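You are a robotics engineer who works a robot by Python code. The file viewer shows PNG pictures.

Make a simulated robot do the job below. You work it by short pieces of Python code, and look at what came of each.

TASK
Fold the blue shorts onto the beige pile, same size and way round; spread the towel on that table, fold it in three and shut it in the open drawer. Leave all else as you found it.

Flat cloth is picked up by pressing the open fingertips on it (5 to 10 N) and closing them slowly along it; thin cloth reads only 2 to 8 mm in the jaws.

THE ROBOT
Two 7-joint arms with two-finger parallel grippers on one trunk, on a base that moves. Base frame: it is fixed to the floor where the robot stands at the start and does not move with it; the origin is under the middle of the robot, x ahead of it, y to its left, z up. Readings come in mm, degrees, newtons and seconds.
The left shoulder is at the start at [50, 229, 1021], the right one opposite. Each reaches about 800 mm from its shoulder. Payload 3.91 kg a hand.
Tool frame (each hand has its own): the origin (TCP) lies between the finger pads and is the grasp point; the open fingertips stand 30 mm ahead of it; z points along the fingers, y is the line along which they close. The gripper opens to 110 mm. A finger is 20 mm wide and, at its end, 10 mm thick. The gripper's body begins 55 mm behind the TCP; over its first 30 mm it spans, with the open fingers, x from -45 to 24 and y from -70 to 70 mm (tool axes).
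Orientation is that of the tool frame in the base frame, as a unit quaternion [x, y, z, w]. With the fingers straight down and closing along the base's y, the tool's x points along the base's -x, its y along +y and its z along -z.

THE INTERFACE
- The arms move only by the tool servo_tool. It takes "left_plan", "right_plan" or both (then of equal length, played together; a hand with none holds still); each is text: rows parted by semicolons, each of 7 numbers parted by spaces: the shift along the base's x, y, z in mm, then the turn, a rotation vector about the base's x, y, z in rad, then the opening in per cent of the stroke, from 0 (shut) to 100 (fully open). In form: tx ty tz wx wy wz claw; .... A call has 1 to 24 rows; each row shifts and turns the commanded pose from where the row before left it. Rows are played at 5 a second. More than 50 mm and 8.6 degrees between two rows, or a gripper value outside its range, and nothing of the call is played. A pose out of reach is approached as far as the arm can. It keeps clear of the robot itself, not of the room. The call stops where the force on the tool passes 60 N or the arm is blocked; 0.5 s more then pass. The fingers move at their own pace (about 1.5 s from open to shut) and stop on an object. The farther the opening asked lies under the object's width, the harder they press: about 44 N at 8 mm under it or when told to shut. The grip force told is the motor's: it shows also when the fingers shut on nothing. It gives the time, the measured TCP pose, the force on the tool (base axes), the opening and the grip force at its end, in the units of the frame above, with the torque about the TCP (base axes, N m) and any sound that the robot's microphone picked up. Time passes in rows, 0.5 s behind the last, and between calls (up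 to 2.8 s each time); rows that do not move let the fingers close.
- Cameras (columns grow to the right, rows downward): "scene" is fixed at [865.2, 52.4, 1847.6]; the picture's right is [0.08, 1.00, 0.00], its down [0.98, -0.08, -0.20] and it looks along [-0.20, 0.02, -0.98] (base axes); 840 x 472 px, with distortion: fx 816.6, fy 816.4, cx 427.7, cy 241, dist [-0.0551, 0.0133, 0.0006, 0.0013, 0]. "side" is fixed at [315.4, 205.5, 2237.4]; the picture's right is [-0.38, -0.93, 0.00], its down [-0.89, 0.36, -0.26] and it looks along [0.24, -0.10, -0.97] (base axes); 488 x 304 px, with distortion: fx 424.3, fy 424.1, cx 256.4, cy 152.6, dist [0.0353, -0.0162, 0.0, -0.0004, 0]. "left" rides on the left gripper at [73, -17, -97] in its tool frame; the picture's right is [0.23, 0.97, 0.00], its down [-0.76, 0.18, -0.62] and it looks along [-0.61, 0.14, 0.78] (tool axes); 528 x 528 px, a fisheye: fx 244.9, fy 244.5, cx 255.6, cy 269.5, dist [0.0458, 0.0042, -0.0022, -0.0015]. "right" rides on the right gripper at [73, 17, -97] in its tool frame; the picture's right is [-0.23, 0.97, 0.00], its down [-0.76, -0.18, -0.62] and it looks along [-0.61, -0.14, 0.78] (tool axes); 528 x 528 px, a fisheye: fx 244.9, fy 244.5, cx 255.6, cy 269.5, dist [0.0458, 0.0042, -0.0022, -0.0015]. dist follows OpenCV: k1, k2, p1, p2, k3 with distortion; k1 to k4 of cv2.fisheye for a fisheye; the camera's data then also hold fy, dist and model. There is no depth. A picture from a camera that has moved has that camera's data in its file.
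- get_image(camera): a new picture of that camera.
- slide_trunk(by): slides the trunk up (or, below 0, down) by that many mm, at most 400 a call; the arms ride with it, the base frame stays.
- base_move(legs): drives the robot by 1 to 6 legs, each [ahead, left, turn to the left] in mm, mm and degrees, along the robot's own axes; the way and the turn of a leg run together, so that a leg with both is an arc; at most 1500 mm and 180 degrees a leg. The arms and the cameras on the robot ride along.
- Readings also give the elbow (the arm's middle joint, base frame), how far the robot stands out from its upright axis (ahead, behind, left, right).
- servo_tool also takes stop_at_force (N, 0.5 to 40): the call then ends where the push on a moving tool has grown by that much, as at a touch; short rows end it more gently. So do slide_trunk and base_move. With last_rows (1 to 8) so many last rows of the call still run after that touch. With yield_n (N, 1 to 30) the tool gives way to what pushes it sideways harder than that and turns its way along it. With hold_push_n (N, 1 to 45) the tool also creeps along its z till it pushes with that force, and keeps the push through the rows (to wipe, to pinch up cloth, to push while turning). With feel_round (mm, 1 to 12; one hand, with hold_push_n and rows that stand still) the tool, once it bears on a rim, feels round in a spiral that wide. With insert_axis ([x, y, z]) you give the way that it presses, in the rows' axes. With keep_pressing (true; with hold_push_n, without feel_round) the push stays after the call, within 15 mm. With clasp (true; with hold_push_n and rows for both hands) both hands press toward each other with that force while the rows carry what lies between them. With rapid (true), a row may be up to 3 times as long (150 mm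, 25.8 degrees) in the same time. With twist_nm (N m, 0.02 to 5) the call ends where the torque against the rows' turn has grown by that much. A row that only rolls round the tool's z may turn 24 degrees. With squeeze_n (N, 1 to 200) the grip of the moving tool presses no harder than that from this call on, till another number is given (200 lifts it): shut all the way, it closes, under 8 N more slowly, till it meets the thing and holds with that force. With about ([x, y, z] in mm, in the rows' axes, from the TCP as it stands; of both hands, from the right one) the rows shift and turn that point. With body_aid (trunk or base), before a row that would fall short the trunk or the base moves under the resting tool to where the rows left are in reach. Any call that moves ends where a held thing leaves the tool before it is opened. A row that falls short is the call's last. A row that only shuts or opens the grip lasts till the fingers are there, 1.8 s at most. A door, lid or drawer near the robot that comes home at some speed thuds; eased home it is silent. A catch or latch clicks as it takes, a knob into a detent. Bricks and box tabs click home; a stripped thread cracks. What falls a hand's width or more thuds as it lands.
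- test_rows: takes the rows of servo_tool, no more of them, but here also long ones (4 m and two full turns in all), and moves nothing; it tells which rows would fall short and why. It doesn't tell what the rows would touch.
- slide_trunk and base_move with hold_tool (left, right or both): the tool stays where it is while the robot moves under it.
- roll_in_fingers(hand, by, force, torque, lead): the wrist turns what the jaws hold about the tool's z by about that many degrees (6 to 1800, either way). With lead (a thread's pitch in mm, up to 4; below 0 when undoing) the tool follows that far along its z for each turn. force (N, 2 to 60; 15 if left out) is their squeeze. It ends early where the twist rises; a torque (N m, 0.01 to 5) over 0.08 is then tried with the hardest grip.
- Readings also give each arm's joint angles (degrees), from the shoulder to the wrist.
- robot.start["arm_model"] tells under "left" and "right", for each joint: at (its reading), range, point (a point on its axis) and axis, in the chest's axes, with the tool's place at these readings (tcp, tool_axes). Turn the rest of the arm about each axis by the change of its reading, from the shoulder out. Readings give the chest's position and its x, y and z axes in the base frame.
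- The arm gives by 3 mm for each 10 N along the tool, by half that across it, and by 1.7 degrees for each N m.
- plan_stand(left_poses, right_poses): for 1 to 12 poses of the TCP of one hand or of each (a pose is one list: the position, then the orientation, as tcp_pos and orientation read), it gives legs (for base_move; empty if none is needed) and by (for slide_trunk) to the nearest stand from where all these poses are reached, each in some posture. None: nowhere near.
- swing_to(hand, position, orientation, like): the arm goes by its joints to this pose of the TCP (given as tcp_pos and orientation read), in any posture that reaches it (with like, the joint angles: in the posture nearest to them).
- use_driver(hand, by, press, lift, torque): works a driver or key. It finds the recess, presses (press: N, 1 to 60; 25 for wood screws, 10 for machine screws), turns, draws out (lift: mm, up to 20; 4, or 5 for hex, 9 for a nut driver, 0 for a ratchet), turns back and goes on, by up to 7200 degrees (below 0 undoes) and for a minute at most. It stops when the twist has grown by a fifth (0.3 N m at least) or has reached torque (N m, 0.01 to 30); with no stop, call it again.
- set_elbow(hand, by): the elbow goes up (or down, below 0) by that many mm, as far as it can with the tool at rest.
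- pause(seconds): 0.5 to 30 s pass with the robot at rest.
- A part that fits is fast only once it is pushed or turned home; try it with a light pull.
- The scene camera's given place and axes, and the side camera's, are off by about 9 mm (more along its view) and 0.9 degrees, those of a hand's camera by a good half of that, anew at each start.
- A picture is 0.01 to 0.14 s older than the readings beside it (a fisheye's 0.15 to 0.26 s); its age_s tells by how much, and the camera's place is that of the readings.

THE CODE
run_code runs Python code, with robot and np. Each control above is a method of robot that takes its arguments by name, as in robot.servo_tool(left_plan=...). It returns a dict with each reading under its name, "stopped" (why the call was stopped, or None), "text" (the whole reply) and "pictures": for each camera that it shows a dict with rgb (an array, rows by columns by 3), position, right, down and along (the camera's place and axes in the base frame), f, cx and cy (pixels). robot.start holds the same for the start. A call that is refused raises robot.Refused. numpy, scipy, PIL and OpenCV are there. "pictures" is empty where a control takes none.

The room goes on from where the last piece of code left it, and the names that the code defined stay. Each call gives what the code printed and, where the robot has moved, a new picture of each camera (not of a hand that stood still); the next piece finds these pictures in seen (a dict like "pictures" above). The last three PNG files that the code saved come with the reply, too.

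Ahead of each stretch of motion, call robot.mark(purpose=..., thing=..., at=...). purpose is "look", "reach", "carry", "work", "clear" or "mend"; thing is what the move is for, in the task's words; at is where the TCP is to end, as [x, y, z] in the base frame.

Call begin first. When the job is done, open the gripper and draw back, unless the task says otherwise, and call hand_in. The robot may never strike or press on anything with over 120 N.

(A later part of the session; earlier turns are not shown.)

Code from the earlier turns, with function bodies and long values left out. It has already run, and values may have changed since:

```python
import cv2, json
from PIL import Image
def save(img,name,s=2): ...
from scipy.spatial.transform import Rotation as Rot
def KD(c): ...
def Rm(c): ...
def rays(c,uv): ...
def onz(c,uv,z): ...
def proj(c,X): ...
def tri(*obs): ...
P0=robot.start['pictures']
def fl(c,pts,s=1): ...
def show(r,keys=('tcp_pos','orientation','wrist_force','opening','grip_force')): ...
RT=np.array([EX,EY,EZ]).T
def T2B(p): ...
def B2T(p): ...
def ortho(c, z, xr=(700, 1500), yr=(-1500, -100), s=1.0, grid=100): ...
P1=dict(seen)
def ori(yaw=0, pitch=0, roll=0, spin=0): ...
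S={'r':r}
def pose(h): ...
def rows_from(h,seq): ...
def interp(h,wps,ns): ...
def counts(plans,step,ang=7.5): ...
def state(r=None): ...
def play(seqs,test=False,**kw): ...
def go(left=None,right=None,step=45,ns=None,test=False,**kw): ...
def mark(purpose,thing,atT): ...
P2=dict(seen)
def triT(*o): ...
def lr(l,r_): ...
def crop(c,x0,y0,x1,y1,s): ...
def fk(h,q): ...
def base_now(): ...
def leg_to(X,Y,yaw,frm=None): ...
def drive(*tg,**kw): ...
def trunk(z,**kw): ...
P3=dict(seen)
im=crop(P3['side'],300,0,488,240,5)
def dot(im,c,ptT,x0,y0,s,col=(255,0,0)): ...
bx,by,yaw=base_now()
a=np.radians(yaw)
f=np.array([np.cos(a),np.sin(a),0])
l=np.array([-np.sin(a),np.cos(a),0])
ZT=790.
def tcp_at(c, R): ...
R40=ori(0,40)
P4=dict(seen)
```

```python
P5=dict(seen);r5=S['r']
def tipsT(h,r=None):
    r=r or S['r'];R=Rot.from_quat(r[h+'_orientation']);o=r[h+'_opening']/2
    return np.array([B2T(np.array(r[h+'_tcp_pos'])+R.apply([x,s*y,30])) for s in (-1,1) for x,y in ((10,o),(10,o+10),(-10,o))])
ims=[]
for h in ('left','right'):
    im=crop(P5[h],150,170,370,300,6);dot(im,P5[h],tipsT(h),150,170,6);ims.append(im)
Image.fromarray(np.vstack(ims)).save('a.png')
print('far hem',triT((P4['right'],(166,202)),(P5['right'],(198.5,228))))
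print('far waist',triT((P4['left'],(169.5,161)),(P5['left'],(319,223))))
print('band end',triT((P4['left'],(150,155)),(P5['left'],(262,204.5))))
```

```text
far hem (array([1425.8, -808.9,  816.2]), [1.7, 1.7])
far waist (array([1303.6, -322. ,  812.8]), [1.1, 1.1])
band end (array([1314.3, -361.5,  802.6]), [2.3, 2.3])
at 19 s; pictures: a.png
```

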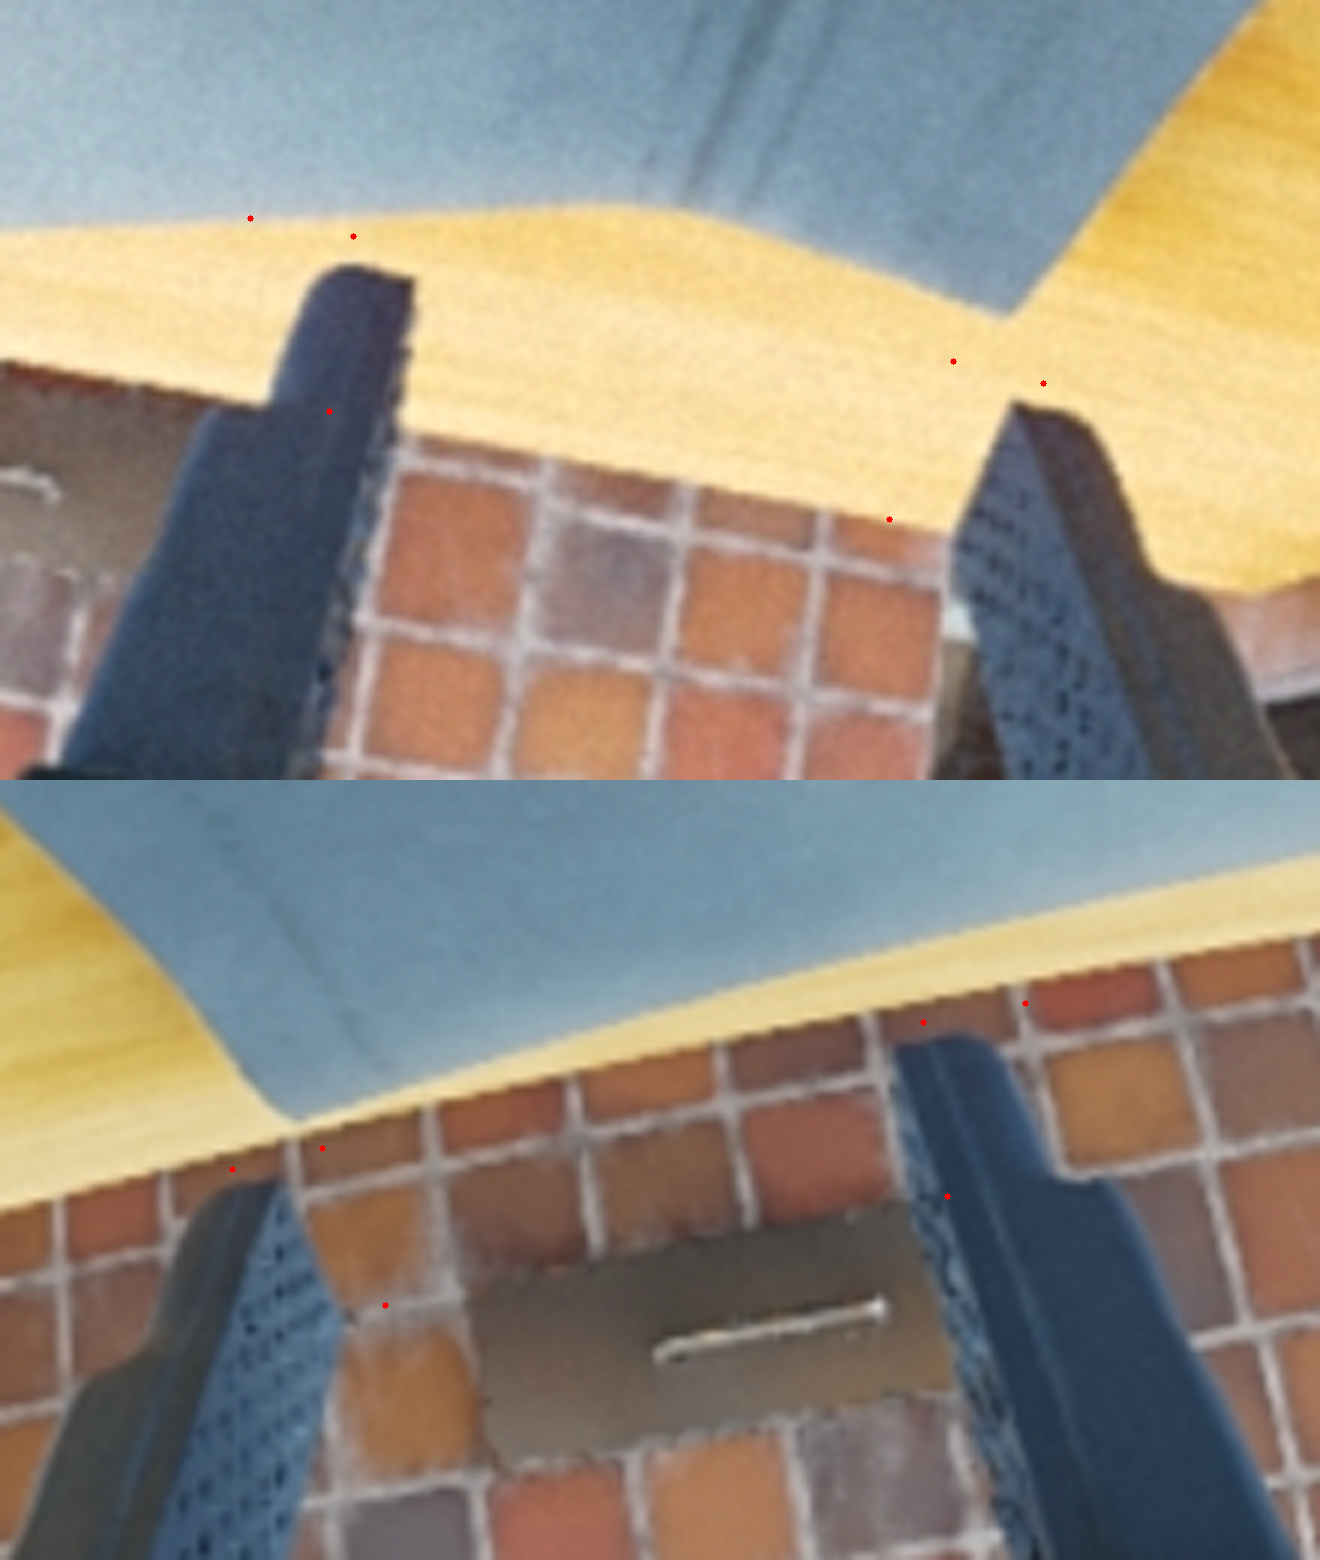

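```python
from scipy.optimize import least_squares
def h2(p,s=2): return (np.array(p,float)+.5)/s-.5
floorobs=[('scene',0,P0['scene'],h2([(192,142),(537,130),(886,124),(1571,113),(171,477),(1258,450),(1612,441),(1287,815),(1657,802)])),
('side',0,P0['side'],h2([(227,627),(463,549),(281,861),(761,697),(987,623),(1207,548),(1115,343),(1324,274),(1421,475)],3)),
('right',0,P0['right'],h2([(180,82),(238,283),(449,220),(688,190),(884,199),(310,462),(490,427),(96,347),(174,493)])),
('left',0,P0['left'],h2([(220,186),(428,218),(644,283),(722,84),(893,191),(810,360),(388,414),(573,460),(212,377),(68,184),(75,355)])),
('right',1,P1['right'],h2([(381,104),(596,52),(202,186),(80,269),(438,295),(636,250),(814,231),(270,353),(797,43)])),
('left',1,P1['left'],h2([(238,66),(430,71),(637,117),(809,190),(222,247),(396,264),(589,295),(88,250),(746,349)]))]
PS=[P0,P1,P2,P3,P4,P5]
lm={ # name: [(cam,shot,uv)]
'crotch':[('left',2,h2((432,318))),('right',2,h2((828,292))),('right',3,(270,63))],
'innerfar':[('left',2,h2((282,322))),('right',2,h2((683,331))),('right',3,(139,96)),('right',4,(120.5,41))],
'innernear':[('left',2,h2((274,273))),('right',2,h2((688,280))),('left',1,h2((99,571))),('right',3,(128,51))],
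'nearhem':[('left',1,h2((22,316))),('right',1,h2((685,316))),('left',2,h2((250,24))),('right',2,h2((681,8))),('side',0,h2((1433,133),3))],
'nearwaist':[('left',1,h2((580,531))),('left',2,h2((754,236))),('side',0,h2((1037,163),3)),('scene',0,h2((123,920)))],
'farwaist':[('left',2,h2((619,470))),('right',2,h2((947,385))),('left',3,(166,183.5)),('right',3,(401.5,178.5)),('left',4,(169.5,161)),('right',4,(429.5,154)),('left',5,(316.8,222.3))],
'farhem':[('right',3,(175.5,221)),('right',4,(166,202)),('right',5,(199,226.2))],
'tableNL':[('left',1,h2((796,407))),('left',2,h2((924,177))),('side',0,h2((975,303),3)),('scene',0,h2((345,686)))],
'tableNR':[('right',1,h2((57,473))),('right',2,h2((135,158)))],
'tableFL':[('left',2,h2((652,526))),('right',2,h2((957,428))),('left',3,(208,234)),('right',3,(411.5,219)),('left',4,(217,223))],
'tableFR':[('left',2,h2((93,432))),('right',2,h2((400,529)))],
'handle':[('left',2,h2((368,580))),('right',2,h2((644,585))),('right',3,(219,302)),('right',4,(217,300)),('right',5,(277.8,261.3)),('left',3,(80,261.5)),('left',4,(74,258.5))],
'pileFL':[('left',2,h2((238,333))),('right',2,h2((648,355))),('right',3,(104,112))],
'matNR':[('scene',0,(353.5,315)),('side',0,h2((817,436),3)),('left',1,h2((894,363)))],
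'matNL':[('scene',0,(512,311)),('side',0,h2((646,490),3)),('left',1,h2((977,411)))],
'matFL':[('side',0,h2((595,328),3)),('left',1,h2((897,537))),('left',2,h2((969,341))),('left',3,(446,140)),('left',4,(473,129))],
'matFR':[('side',0,h2((761,279),3)),('left',1,h2((807,512))),('left',2,h2((897,292))),('left',3,(389,85)),('left',4,(421,64))],
'drawerR':[('scene',0,(233,215.5)),('side',0,h2((964,434),3))],
}
tipobs={'left':[((10,-30.05,30),(218.5,215.8)),((10,30.05,30),(318.5,236.3)),((-10,30.05,30),(308.3,260.3)),((10,-55,30),(177.7,209.2)),((10,55,30),(352.7,245.2)),((-10,55,30),(341.2,267.2))],
'right':[((10,-30.15,30),(196.2,236.2)),((-10,-30.15,30),(205.8,260.3)),((10,30.15,30),(298.3,213.7)),((10,-55,30),(161.2,245.2)),((-10,-55,30),(173.2,267.2)),((10,55,30),(340.2,207.7))]}
def corr(c,m,w=None):
    c=dict(c);M=Rm(c);p=np.array(c['position'])+M.T@m[:3];M=Rot.from_rotvec(m[3:]).as_matrix()@M
    if w is not None: p=p+w[:3];M=M@Rot.from_rotvec(w[3:]).as_matrix().T
    c['position']=p;c['right'],c['down'],c['along']=M;return c
def toolcam(h):
    c=dict(P5[h]);R=Rot.from_quat(r5[h+'_orientation']).as_matrix();c['position']=R.T@(np.array(c['position'])-r5[h+'_tcp_pos']);c['right'],c['down'],c['along']=Rm(c)@R;return c
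TC={h:toolcam(h) for h in ('left','right')}
cams=['scene','side','left','right'];names=list(lm)
X0=np.array([tri(*[(PS[s][c],uv) for c,s,uv in lm[n]])[0] for n in names])
def grid(g,ij):
    a=g[2];return np.c_[g[0]+g[3]*(ij[:,0]*np.cos(a)-ij[:,1]*np.sin(a)),g[1]+g[3]*(ij[:,0]*np.sin(a)+ij[:,1]*np.cos(a)),np.zeros(len(ij))]
g0=np.array([46,158,np.radians(-3.6),420.])
IJ=[]
for c,s,pc,uv in floorobs:
    d=onz(pc,uv,0)[:,:2]-g0[:2];a=g0[2];IJ.append(np.round(np.c_[d@[np.cos(a),np.sin(a)],d@[-np.sin(a),np.cos(a)]]/420))
def unpack(x): return dict(zip(cams,x[:24].reshape(4,6))),x[24:28],x[28:100].reshape(2,6,6),x[100:].reshape(-1,3)
def res(x):
    m,g,w,X=unpack(x);C={}
    def cam(c,s):
        if (c,s) not in C: C[c,s]=corr(PS[s][c],m[c],w[cams.index(c)-2,s] if c in('left','right') else None)
        return C[c,s]
    o=[]
    for (c,s,pc,uv),ij in zip(floorobs,IJ): o.append((proj(cam(c,s),grid(g,ij))-uv).ravel()/.6)
    for n,Xn in zip(names,X):
        for c,s,uv in lm[n]: o.append((proj(cam(c,s),Xn)[0]-uv)/.9)
    for h in tipobs:
        o.append((proj(corr(TC[h],m[h]),[a for a,b in tipobs[h]])-np.array([b for a,b in tipobs[h]])).ravel()/1.2)
    for c in cams:
        k=1 if c in('scene','side') else .55;o.append(m[c]/np.array([6*k,6*k,9*k]+[np.radians(.6*k)]*3))
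    o.append((w/np.array([2.5,2.5,2]+[np.radians(.2)]*3)).ravel())
    return np.concatenate(o)
x0=np.r_[np.zeros(24),g0,np.zeros(72),X0.ravel()]
sol=least_squares(res,x0,loss='soft_l1',x_scale='jac')
MC,g,w,X=unpack(sol.x);print('rms',np.sqrt(np.mean(sol.fun**2)),np.abs(sol.fun).max(),g[:2],np.degrees(g[2]),g[3])
for c in cams: print(c,MC[c][:3],np.round(np.degrees(MC[c][3:]),2).tolist())
for n,Xn in zip(names,X): print(n,B2T(Xn))
print(B2T(w[:,:,:3].reshape(-1,3)))
def cal(name,c): return corr(c,MC[name])
```

```text
rms 0.9764857086571362 6.105004498494964 [ 51.3 174.3] -3.608640717006029 418.1646810246578
scene [ 0.2 10.8 16. ] [-0.19, -0.48, -0.37]
side [ 2.9 -2.7  2.6] [0.23, -0.25, 0.1]
left [-5.9 -4.1 -4. ] [0.39, 0.33, -0.11]
right [ 3.3 -2.9  2.1] [-0.11, -0.17, 0.07]
crotch [1115.1 -622.1  800.4]
innerfar [1151.1 -810.4  799.5]
innernear [1080.1 -809.5  801.9]
nearhem [ 802.9 -810.7  804.5]
nearwaist [ 916.9 -333.9  804.2]
farwaist [1303.6 -328.8  812.2]
farhem [1426.3 -805.7  809.6]
tableNL [ 775.6 -203.6  793.8]
tableNR [  781.9 -1292.1   786.1]
tableFL [1452.5 -196.5  792.3]
tableFR [ 1463.9 -1290.3   790. ]
handle [2303.1 -793.4  629. ]
pileFL [1157.1 -860.6  823.2]
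matNR [723.   14.  633.7]
matNL [720.6 250.6 599. ]
matFL [957.2 250.7 600.4]
matFR [954.5  13.1 614.9]
drawerR [ 615.9 -125.   816.1]
[[ 0.4 -1.6  3.4]
 [ 1.5 -1.8  1.2]
 [-1.6  0.4  1. ]
 [ 0.6  1.8  0.7]
 [-1.6  0.7  2.3]
 [-0.1  2.2  0.8]
 [ 0.8  0.3  0.3]
 [ 1.  -1.3 -1.4]
 [-0.7  0.6 -0.7]
 [-0.2  0.2 -0.7]
 [-1.2 -1.3 -1.1]
 [-0.4  0.3 -1.5]]
at 19 s; pictures: none, as the robot has not moved
```

```python
def calP(P): return {k:cal(k,v) for k,v in P.items()}
m,g,w,X=unpack(sol.x)
for n,Xn in zip(names,X):
    print(n,[(c[0]+str(s),np.round(proj(corr(PS[s][c],m[c],w[cams.index(c)-2,s] if c in('left','right') else None),Xn)[0]-uv,1).tolist()) for c,s,uv in lm[n]])
C2,C4,C5=calP(P2),calP(P4),calP(P5)
Image.fromarray(np.vstack([np.hstack([ortho(C4['left'],803,xr=(1200,1500),yr=(-560,-240),s=2,grid=50),ortho(C4['right'],803,xr=(1200,1500),yr=(-900,-580),s=2,grid=50)]),
 np.hstack([ortho(C5['left'],803,xr=(1200,1500),yr=(-560,-240),s=2,grid=50),ortho(C5['right'],803,xr=(1200,1500),yr=(-900,-580),s=2,grid=50)])])).save('o.png')
```

```text
crotch [('l2', [0.5, 0.5]), ('r2', [0.0, -0.1]), ('r3', [-0.3, -0.2])]
innerfar [('l2', [-0.4, -0.2]), ('r2', [0.2, -0.2]), ('r3', [-0.1, 0.1]), ('r4', [0.2, 0.1])]
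innernear [('l2', [-0.2, 0.3]), ('r2', [-0.4, 0.5]), ('l1', [-0.1, -0.1]), ('r3', [0.4, -0.4])]
nearhem [('l1', [-0.2, 0.9]), ('r1', [-0.4, 0.1]), ('l2', [0.3, -5.3]), ('r2', [0.2, 0.0]), ('s0', [-0.5, -0.1])]
nearwaist [('l1', [0.2, -0.3]), ('l2', [-0.1, 0.4]), ('s0', [0.2, 0.1]), ('s0', [-0.1, 0.0])]
farwaist [('l2', [-0.2, 0.8]), ('r2', [-0.2, 0.5]), ('l3', [-0.1, -0.1]), ('r3', [-0.2, -0.2]), ('l4', [0.3, -0.2]), ('r4', [-0.2, -0.4]), ('l5', [0.1, 0.1])]
farhem [('r3', [0.5, 0.5]), ('r4', [-0.5, -0.3]), ('r5', [0.0, -0.1])]
tableNL [('l1', [0.7, -0.2]), ('l2', [-0.0, -1.1]), ('s0', [0.8, -1.4]), ('s0', [0.2, 0.7])]
tableNR [('r1', [0.1, 0.1]), ('r2', [-0.1, -0.1])]
tableFL [('l2', [1.2, -0.2]), ('r2', [-0.4, -0.4]), ('l3', [0.1, -0.2]), ('r3', [0.0, -0.4]), ('l4', [-0.8, 1.3])]
tableFR [('l2', [-0.0, 0.3]), ('r2', [-0.1, -0.3])]
handle [('l2', [0.1, -0.4]), ('r2', [0.5, 0.4]), ('r3', [-0.3, 0.0]), ('r4', [0.5, 0.6]), ('r5', [-0.2, -1.6]), ('l3', [-0.4, 0.1]), ('l4', [-0.2, 0.2])]
pileFL [('l2', [-0.1, 0.2]), ('r2', [0.1, -0.9]), ('r3', [-0.0, 0.3])]
matNR [('s0', [0.1, -1.4]), ('s0', [-0.4, -2.4]), ('l1', [-1.1, 0.5])]
matNL [('s0', [-0.1, 0.2]), ('s0', [-0.1, 0.4]), ('l1', [0.3, -0.1])]
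matFL [('s0', [0.1, 0.8]), ('l1', [-0.2, -0.0]), ('l2', [0.5, 0.8]), ('l3', [-0.7, 0.4]), ('l4', [0.2, -0.5])]
matFR [('s0', [0.2, -0.4]), ('l1', [-5.5, -0.2]), ('l2', [-2.7, -0.2]), ('l3', [1.2, 0.4]), ('l4', [0.9, 0.0])]
drawerR [('s0', [0.1, 0.0]), ('s0', [0.4, -0.1])]
at 19 s; pictures: o.png
```

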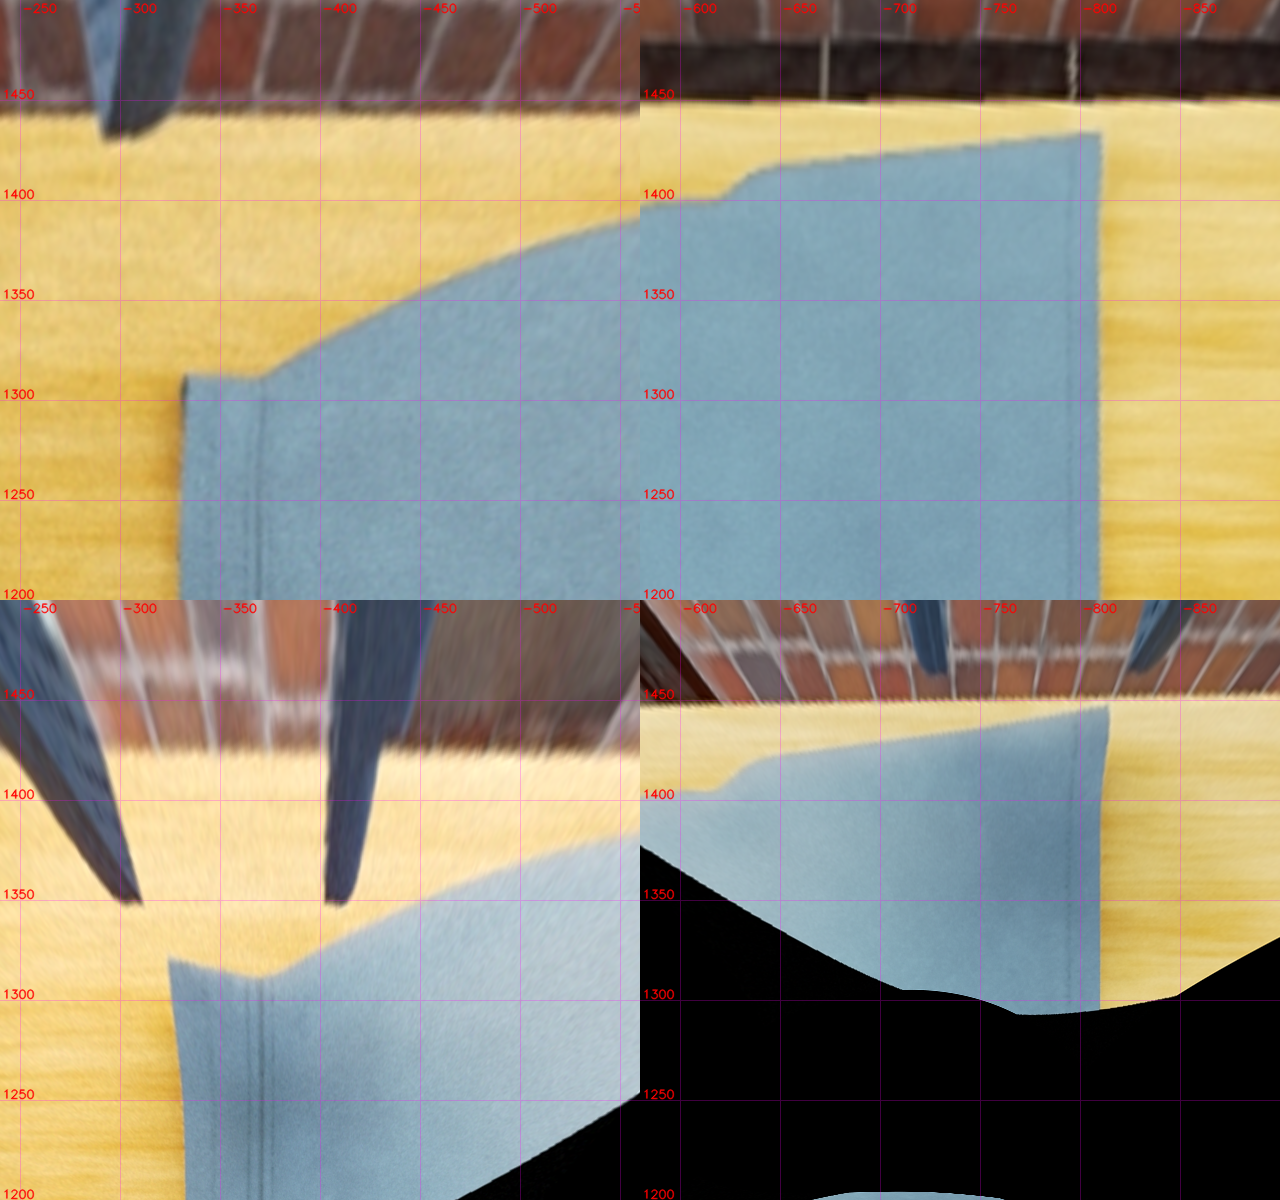

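```python
go(left=[(tcp_at((1285,-375,803),R40),R40,55)],right=[(tcp_at((1404,-763,803),R40),R40,55)],step=12)
r=go(left=[(None,None,55)],right=[(None,None,55)],ns=[4],hold_push_n=7)
for h in ('left','right'): print(h,tipsT(h)[[0,3]])
```

```text
stopped: None t 20.4 base [ 590.9 -552.2] 10.3 chest z 1053.6
 left: T[1273.1 -374.7  833.5] z-axis[ 64.   0. -76.] y-axis[ -0. 100.  -0.] F[0.3 0.2 0. ] open 60.1 grip 0.0 q[ 76.   3. -76.  48.  48. -56.  36.] elbow[ 879. -247.  983.]
 right: T[1392.5 -763.6  834.6] z-axis[ 64.  -1. -77.] y-axis[  1. 100.  -0.] F[ 0.  -0.4  3.5] open 60.3 grip 0.0 q[  77.   35.  -75.   44. -121.   51. -151.] elbow[ 986. -857.  998.]
  ["left joints allow a turn about the tool's z of: [210.0, -170.0]", "right joints allow a turn about the tool's z of: [340.0, -20.0]"]
stopped: None t 21.6 base [ 590.8 -552.2] 10.3 chest z 1053.5
 left: T[1278.9 -374.8  827.2] z-axis[ 65.   0. -76.] y-axis[ -1. 100.  -0.] F[-1.4  0.3  3.2] open 60.1 grip 0.2 q[ 76.   1. -76.  44.  49. -54.  34.] elbow[ 882. -257.  982.]
 right: T[1393.6 -763.6  834.6] z-axis[ 64.  -1. -77.] y-axis[  1. 100.  -0.] F[-2.5 -0.1  5.9] open 60.3 grip 0.0 q[  77.   35.  -75.   43. -121.   51. -151.] elbow[ 986. -855.  998.]
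  ["left joints allow a turn about the tool's z of: [210.0, -170.0]", "right joints allow a turn about the tool's z of: [340.0, -20.0]"]
left [[1290.8 -404.8  797.9]
 [1290.4 -344.7  797.8]]
right [[1405.  -793.9  805.3]
 [1405.4 -733.6  805.1]]
at 22 s; pictures: scene, right, left, side
```

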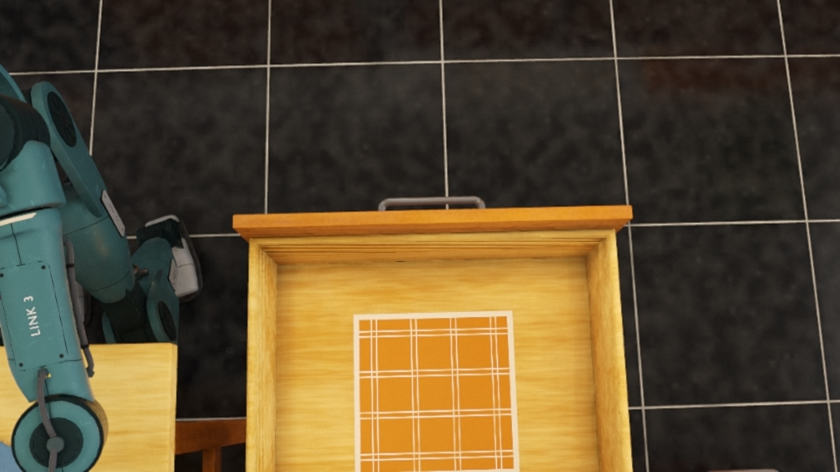

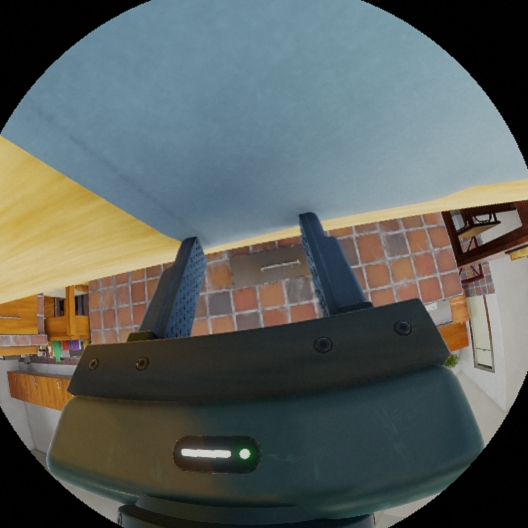

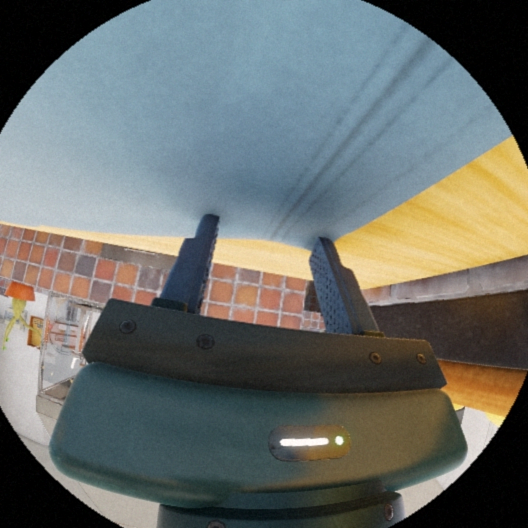

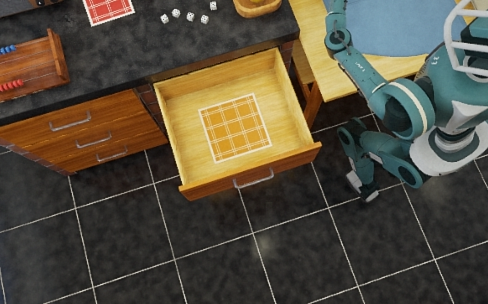

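```python
pl,Rl=pose('left');pr,Rr=pose('right')
r=go(left=[(None,None,55),(pl+[0,-24,0],None,0),(None,None,0)],right=[(None,None,55),(pr+[0,24,0],None,0),(None,None,0)],ns=[1,11,3],hold_push_n=7)
```

```text
stopped: None t 24.8 base [ 590.9 -552.2] 10.3 chest z 1053.4
 left: T[1283.3 -398.3  826.8] z-axis[ 65.   0. -76.] y-axis[ -0. 100.   0.] F[-0.1  2.5  8.2] open 6.5 grip 5.9 q[ 76.  -3. -75.  39.  48. -54.  34.] elbow[ 885. -281.  984.]
 right: T[1395.4 -740.2  834.4] z-axis[ 65.  -1. -76.] y-axis[  1. 100.  -0.] F[-1.9 -1.8  8.3] open 4.4 grip 43.9 q[  77.   32.  -75.   42. -122.   51. -149.] elbow[ 991. -840.  998.]
  ["left joints allow a turn about the tool's z of: [210.0, -150.0]", "right joints allow a turn about the tool's z of: [340.0, -20.0]"]
at 25 s; pictures: scene, right, left, side
```

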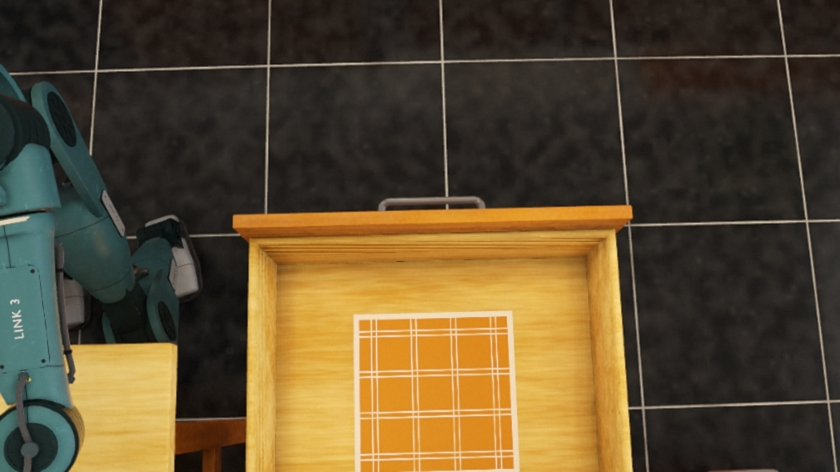

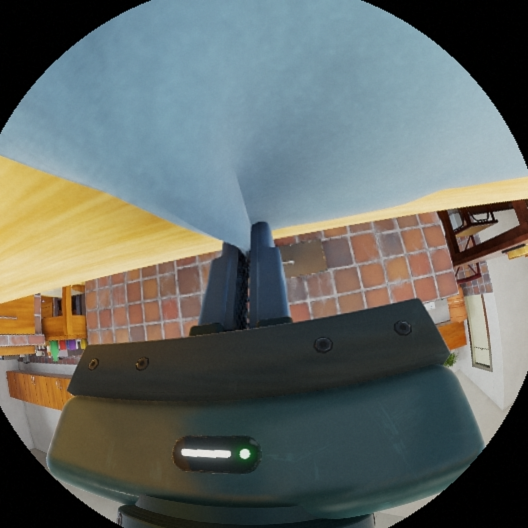

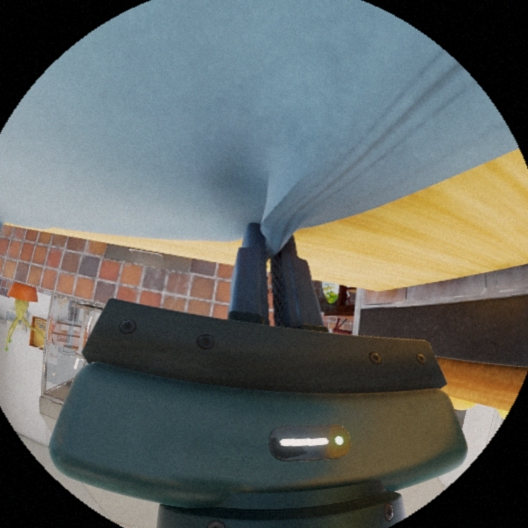

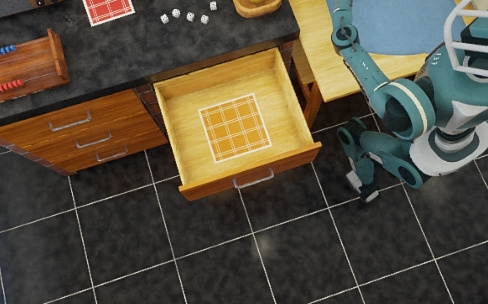

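```python
XF=1116.
def arc(h,th0,th1,n,r,Y,z0,k=0.82,p0=40,p1=45,xs=0):
    out=[]
    for th in np.linspace(th0,th1,n+1)[1:]:
        t=th/180;R=ori(0,p0+(p1-p0)*t);a=np.radians(th)
        out.append((tcp_at((XF+r*np.cos(a)+xs*t,Y,z0+k*r*np.sin(a)),R),R,0))
    return out
mark('work','blue shorts',(1105,-740,1075))
sl=arc('left',0,90,14,179,-399,799);sr=arc('right',0,90,14,291,-741,806)
r=play({'left':sl,'right':sr})
```

```text
stopped: None t 28.0 base [ 590.9 -552.2] 10.3 chest z 1055.0
 left: T[1103.1 -400.   969.1] z-axis[ 67.  -0. -74.] y-axis[ -0. 100.  -1.] F[ 0.5 -0.3 -0.6] open 4.4 grip 44.5 q[ 82.  23. -70. 105.  49. -88.  61.] elbow[ 842. -146. 1020.]
 right: T[1103.5 -741.2 1067.2] z-axis[ 67.   1. -74.] y-axis[  0. 100.   1.] F[-0.2  0.3 -0.4] open 4.4 grip 44.5 q[  97.   68.  -65.  124. -109.   99. -116.] elbow[  892. -1001.  1080.]
  ["left joints allow a turn about the tool's z of: [250.0, -160.0]", "right joints allow a turn about the tool's z of: [290.0, -50.0]"]
at 28 s; pictures: scene, right, left, side
```

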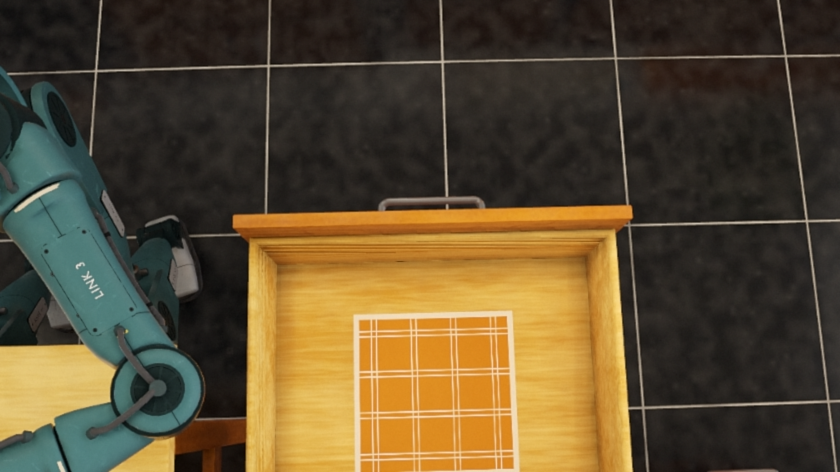

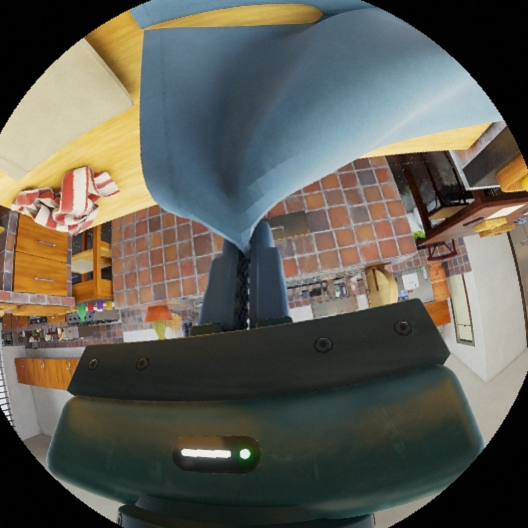

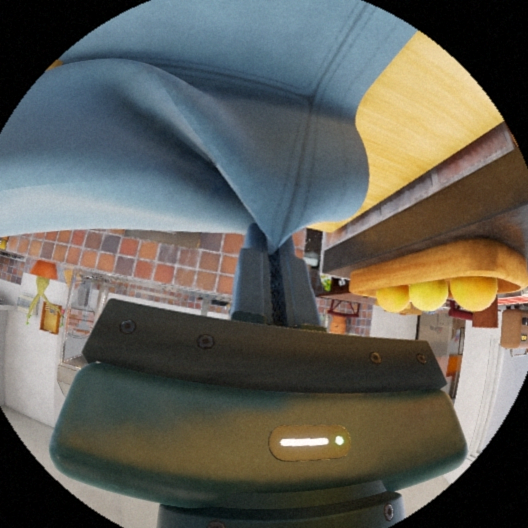

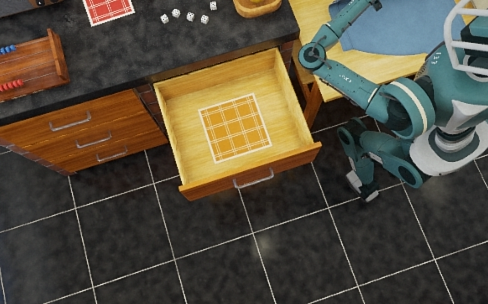

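```python
drive((375,-630,0),hold_tool='both')
sl=arc('left',90,172,12,175,-399,803);sr=arc('right',90,175,12,287,-741,808)
print(sl[-1][0],sr[-1][0])
play({'left':sl,'right':sr},test=True);
```

```text
[[-224.5, -50.7, -14.2]]
stopped: None t 34.9 base [ 377.8 -628.3] -3.9 chest z 1054.6
 left: T[1105.5 -398.4  968.7] z-axis[ 67.  -0. -74.] y-axis[  0. 100.  -0.] F[ 0.2 -0.5 -0.6] open 4.4 grip 44.2 q[ 84.  27. -65.  58.  54. -68.  29.] elbow[ 712. -278. 1035.]
 right: T[1105.  -738.6 1067.2] z-axis[ 67.   1. -74.] y-axis[ -1. 100.   0.] F[-0.4 -0.  -0.6] open 4.4 grip 43.8 q[ 100.    8.  -73.   42. -120.   73. -147.] elbow[ 731. -881. 1113.]
[ 928.7 -399.   851.3] [ 816.  -741.   856.8]
every row is in reach
at 35 s; pictures: scene, side
```

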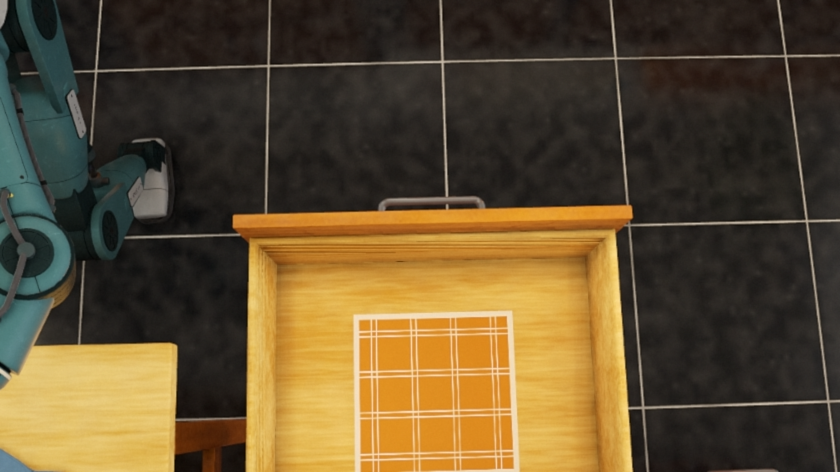

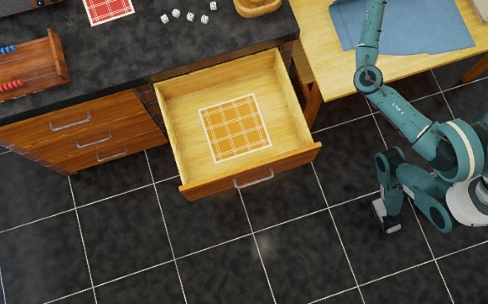

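```python
mark('work','blue shorts',(825,-741,865))
sl=arc('left',90,169,12,172,-399,803);sr=arc('right',90,173,12,282,-741,808)
r=play({'left':sl,'right':sr})
```

```text
stopped: None t 38.3 base [ 377.7 -628.3] -3.9 chest z 1054.3
 left: T[ 933.  -399.   858.5] z-axis[ 70.  -0. -71.] y-axis[  0. 100.  -0.] F[-0.1 -1.   0.1] open 4.4 grip 43.6 q[ 63.  53. -68. 111.  38. -71.  60.] elbow[ 613. -165.  969.]
 right: T[ 821.3 -740.9  864.4] z-axis[ 70.   0. -71.] y-axis[  0. 100.   0.] F[0.1 0.8 0. ] open 4.4 grip 43.7 q[  77.   40.  -89.  131. -147.   91.  -90.] elbow[  670. -1042.   997.]
  ["left joints allow a turn about the tool's z of: [270.0, -190.0]", "right joints allow a turn about the tool's z of: [290.0, -130.0]"]
at 38 s; pictures: scene, right, left, side
```

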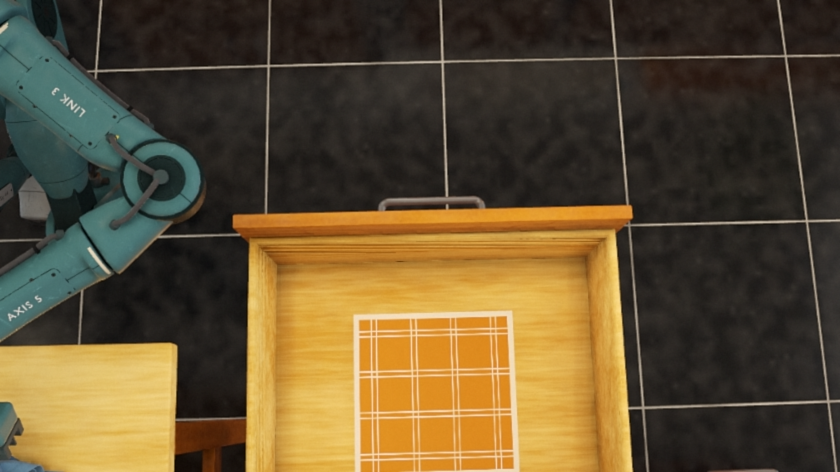

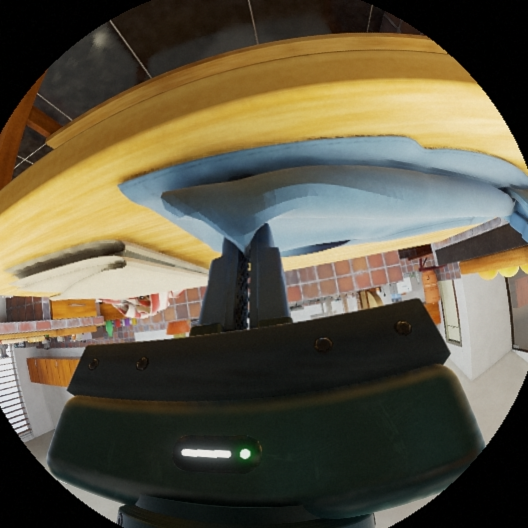

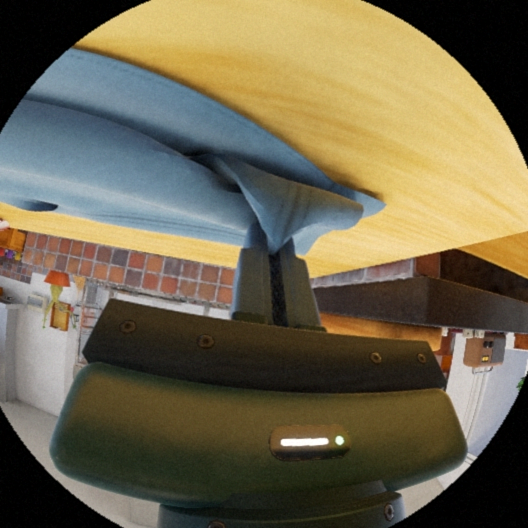

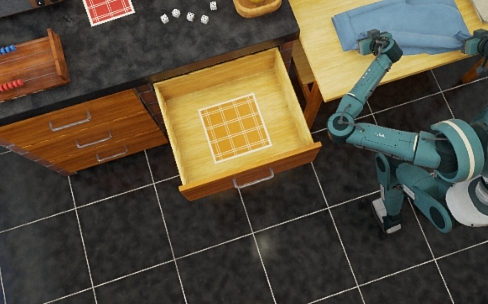

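```python
P6=dict(seen);C6=calP(P6);C0=calP(P0)
Image.fromarray(np.vstack([ortho(C0['side'],803,xr=(740,1250),yr=(-900,-250),s=1.5,grid=50),ortho(C6['side'],803,xr=(740,1250),yr=(-900,-250),s=1.5,grid=50)])).save('o.png')
Image.fromarray(np.vstack([crop(P6['left'],0,30,420,290,3),crop(P6['right'],108,100,528,300,3)])).save('a.png')
```

```text
at 38 s; pictures: o.png, a.png
```

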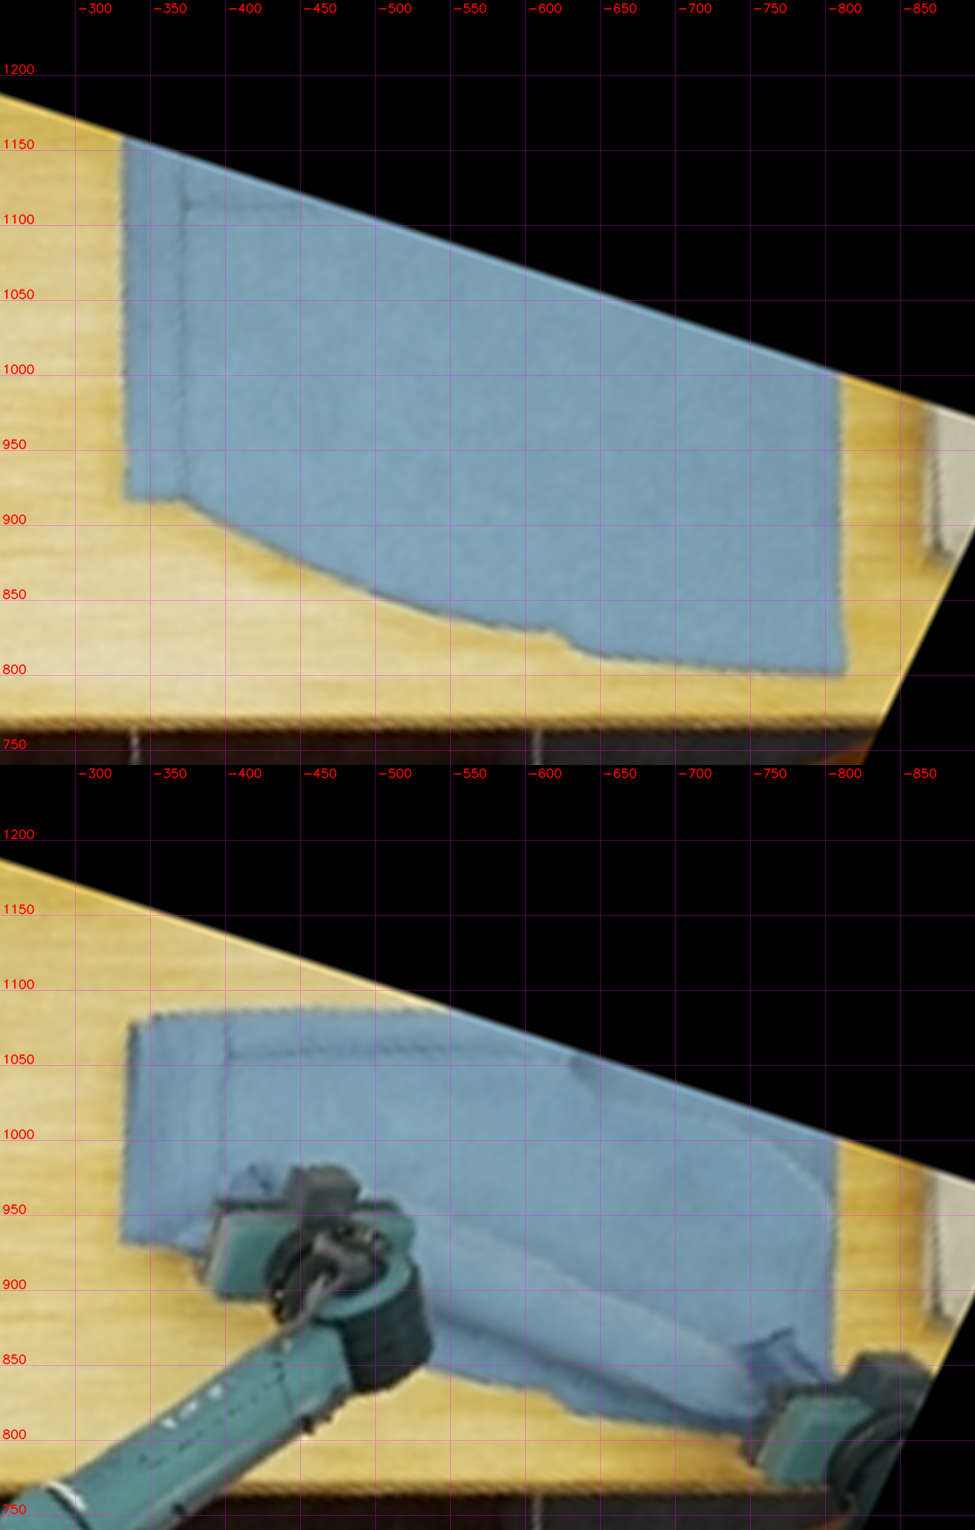

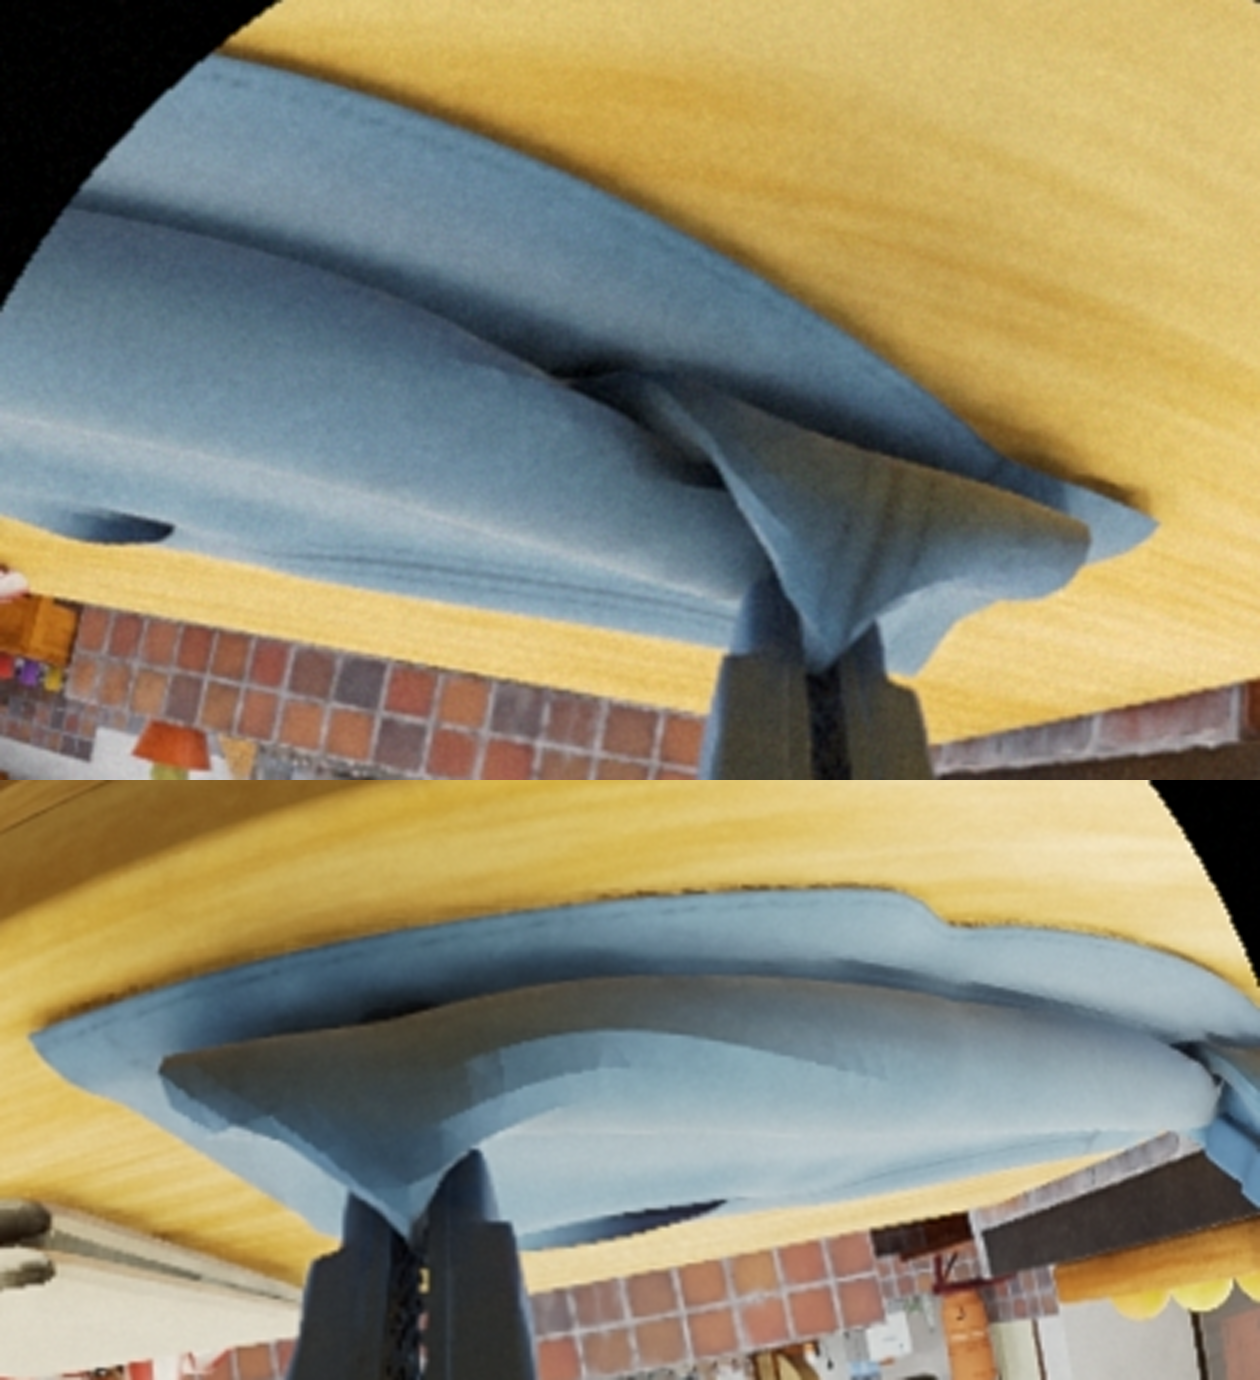

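```python
def boost(im,lo=2,hi=98):
    g=im.astype(float).mean(2);m=(im[...,2].astype(int)>im[...,0].astype(int)+15)
    a,b=np.percentile(g[m],[lo,hi]);return np.clip((g-a)/(b-a)*255,0,255).astype(np.uint8)[...,None].repeat(3,2)
a=crop(P6['side'],390,0,488,65,12);Image.fromarray(np.vstack([a,boost(a,25,99.5)])).save('a.png')
b=crop(P6['right'],150,180,430,280,5);Image.fromarray(np.vstack([b,boost(b)])).save('b.png')
```

```text
at 38 s; pictures: a.png, b.png
```

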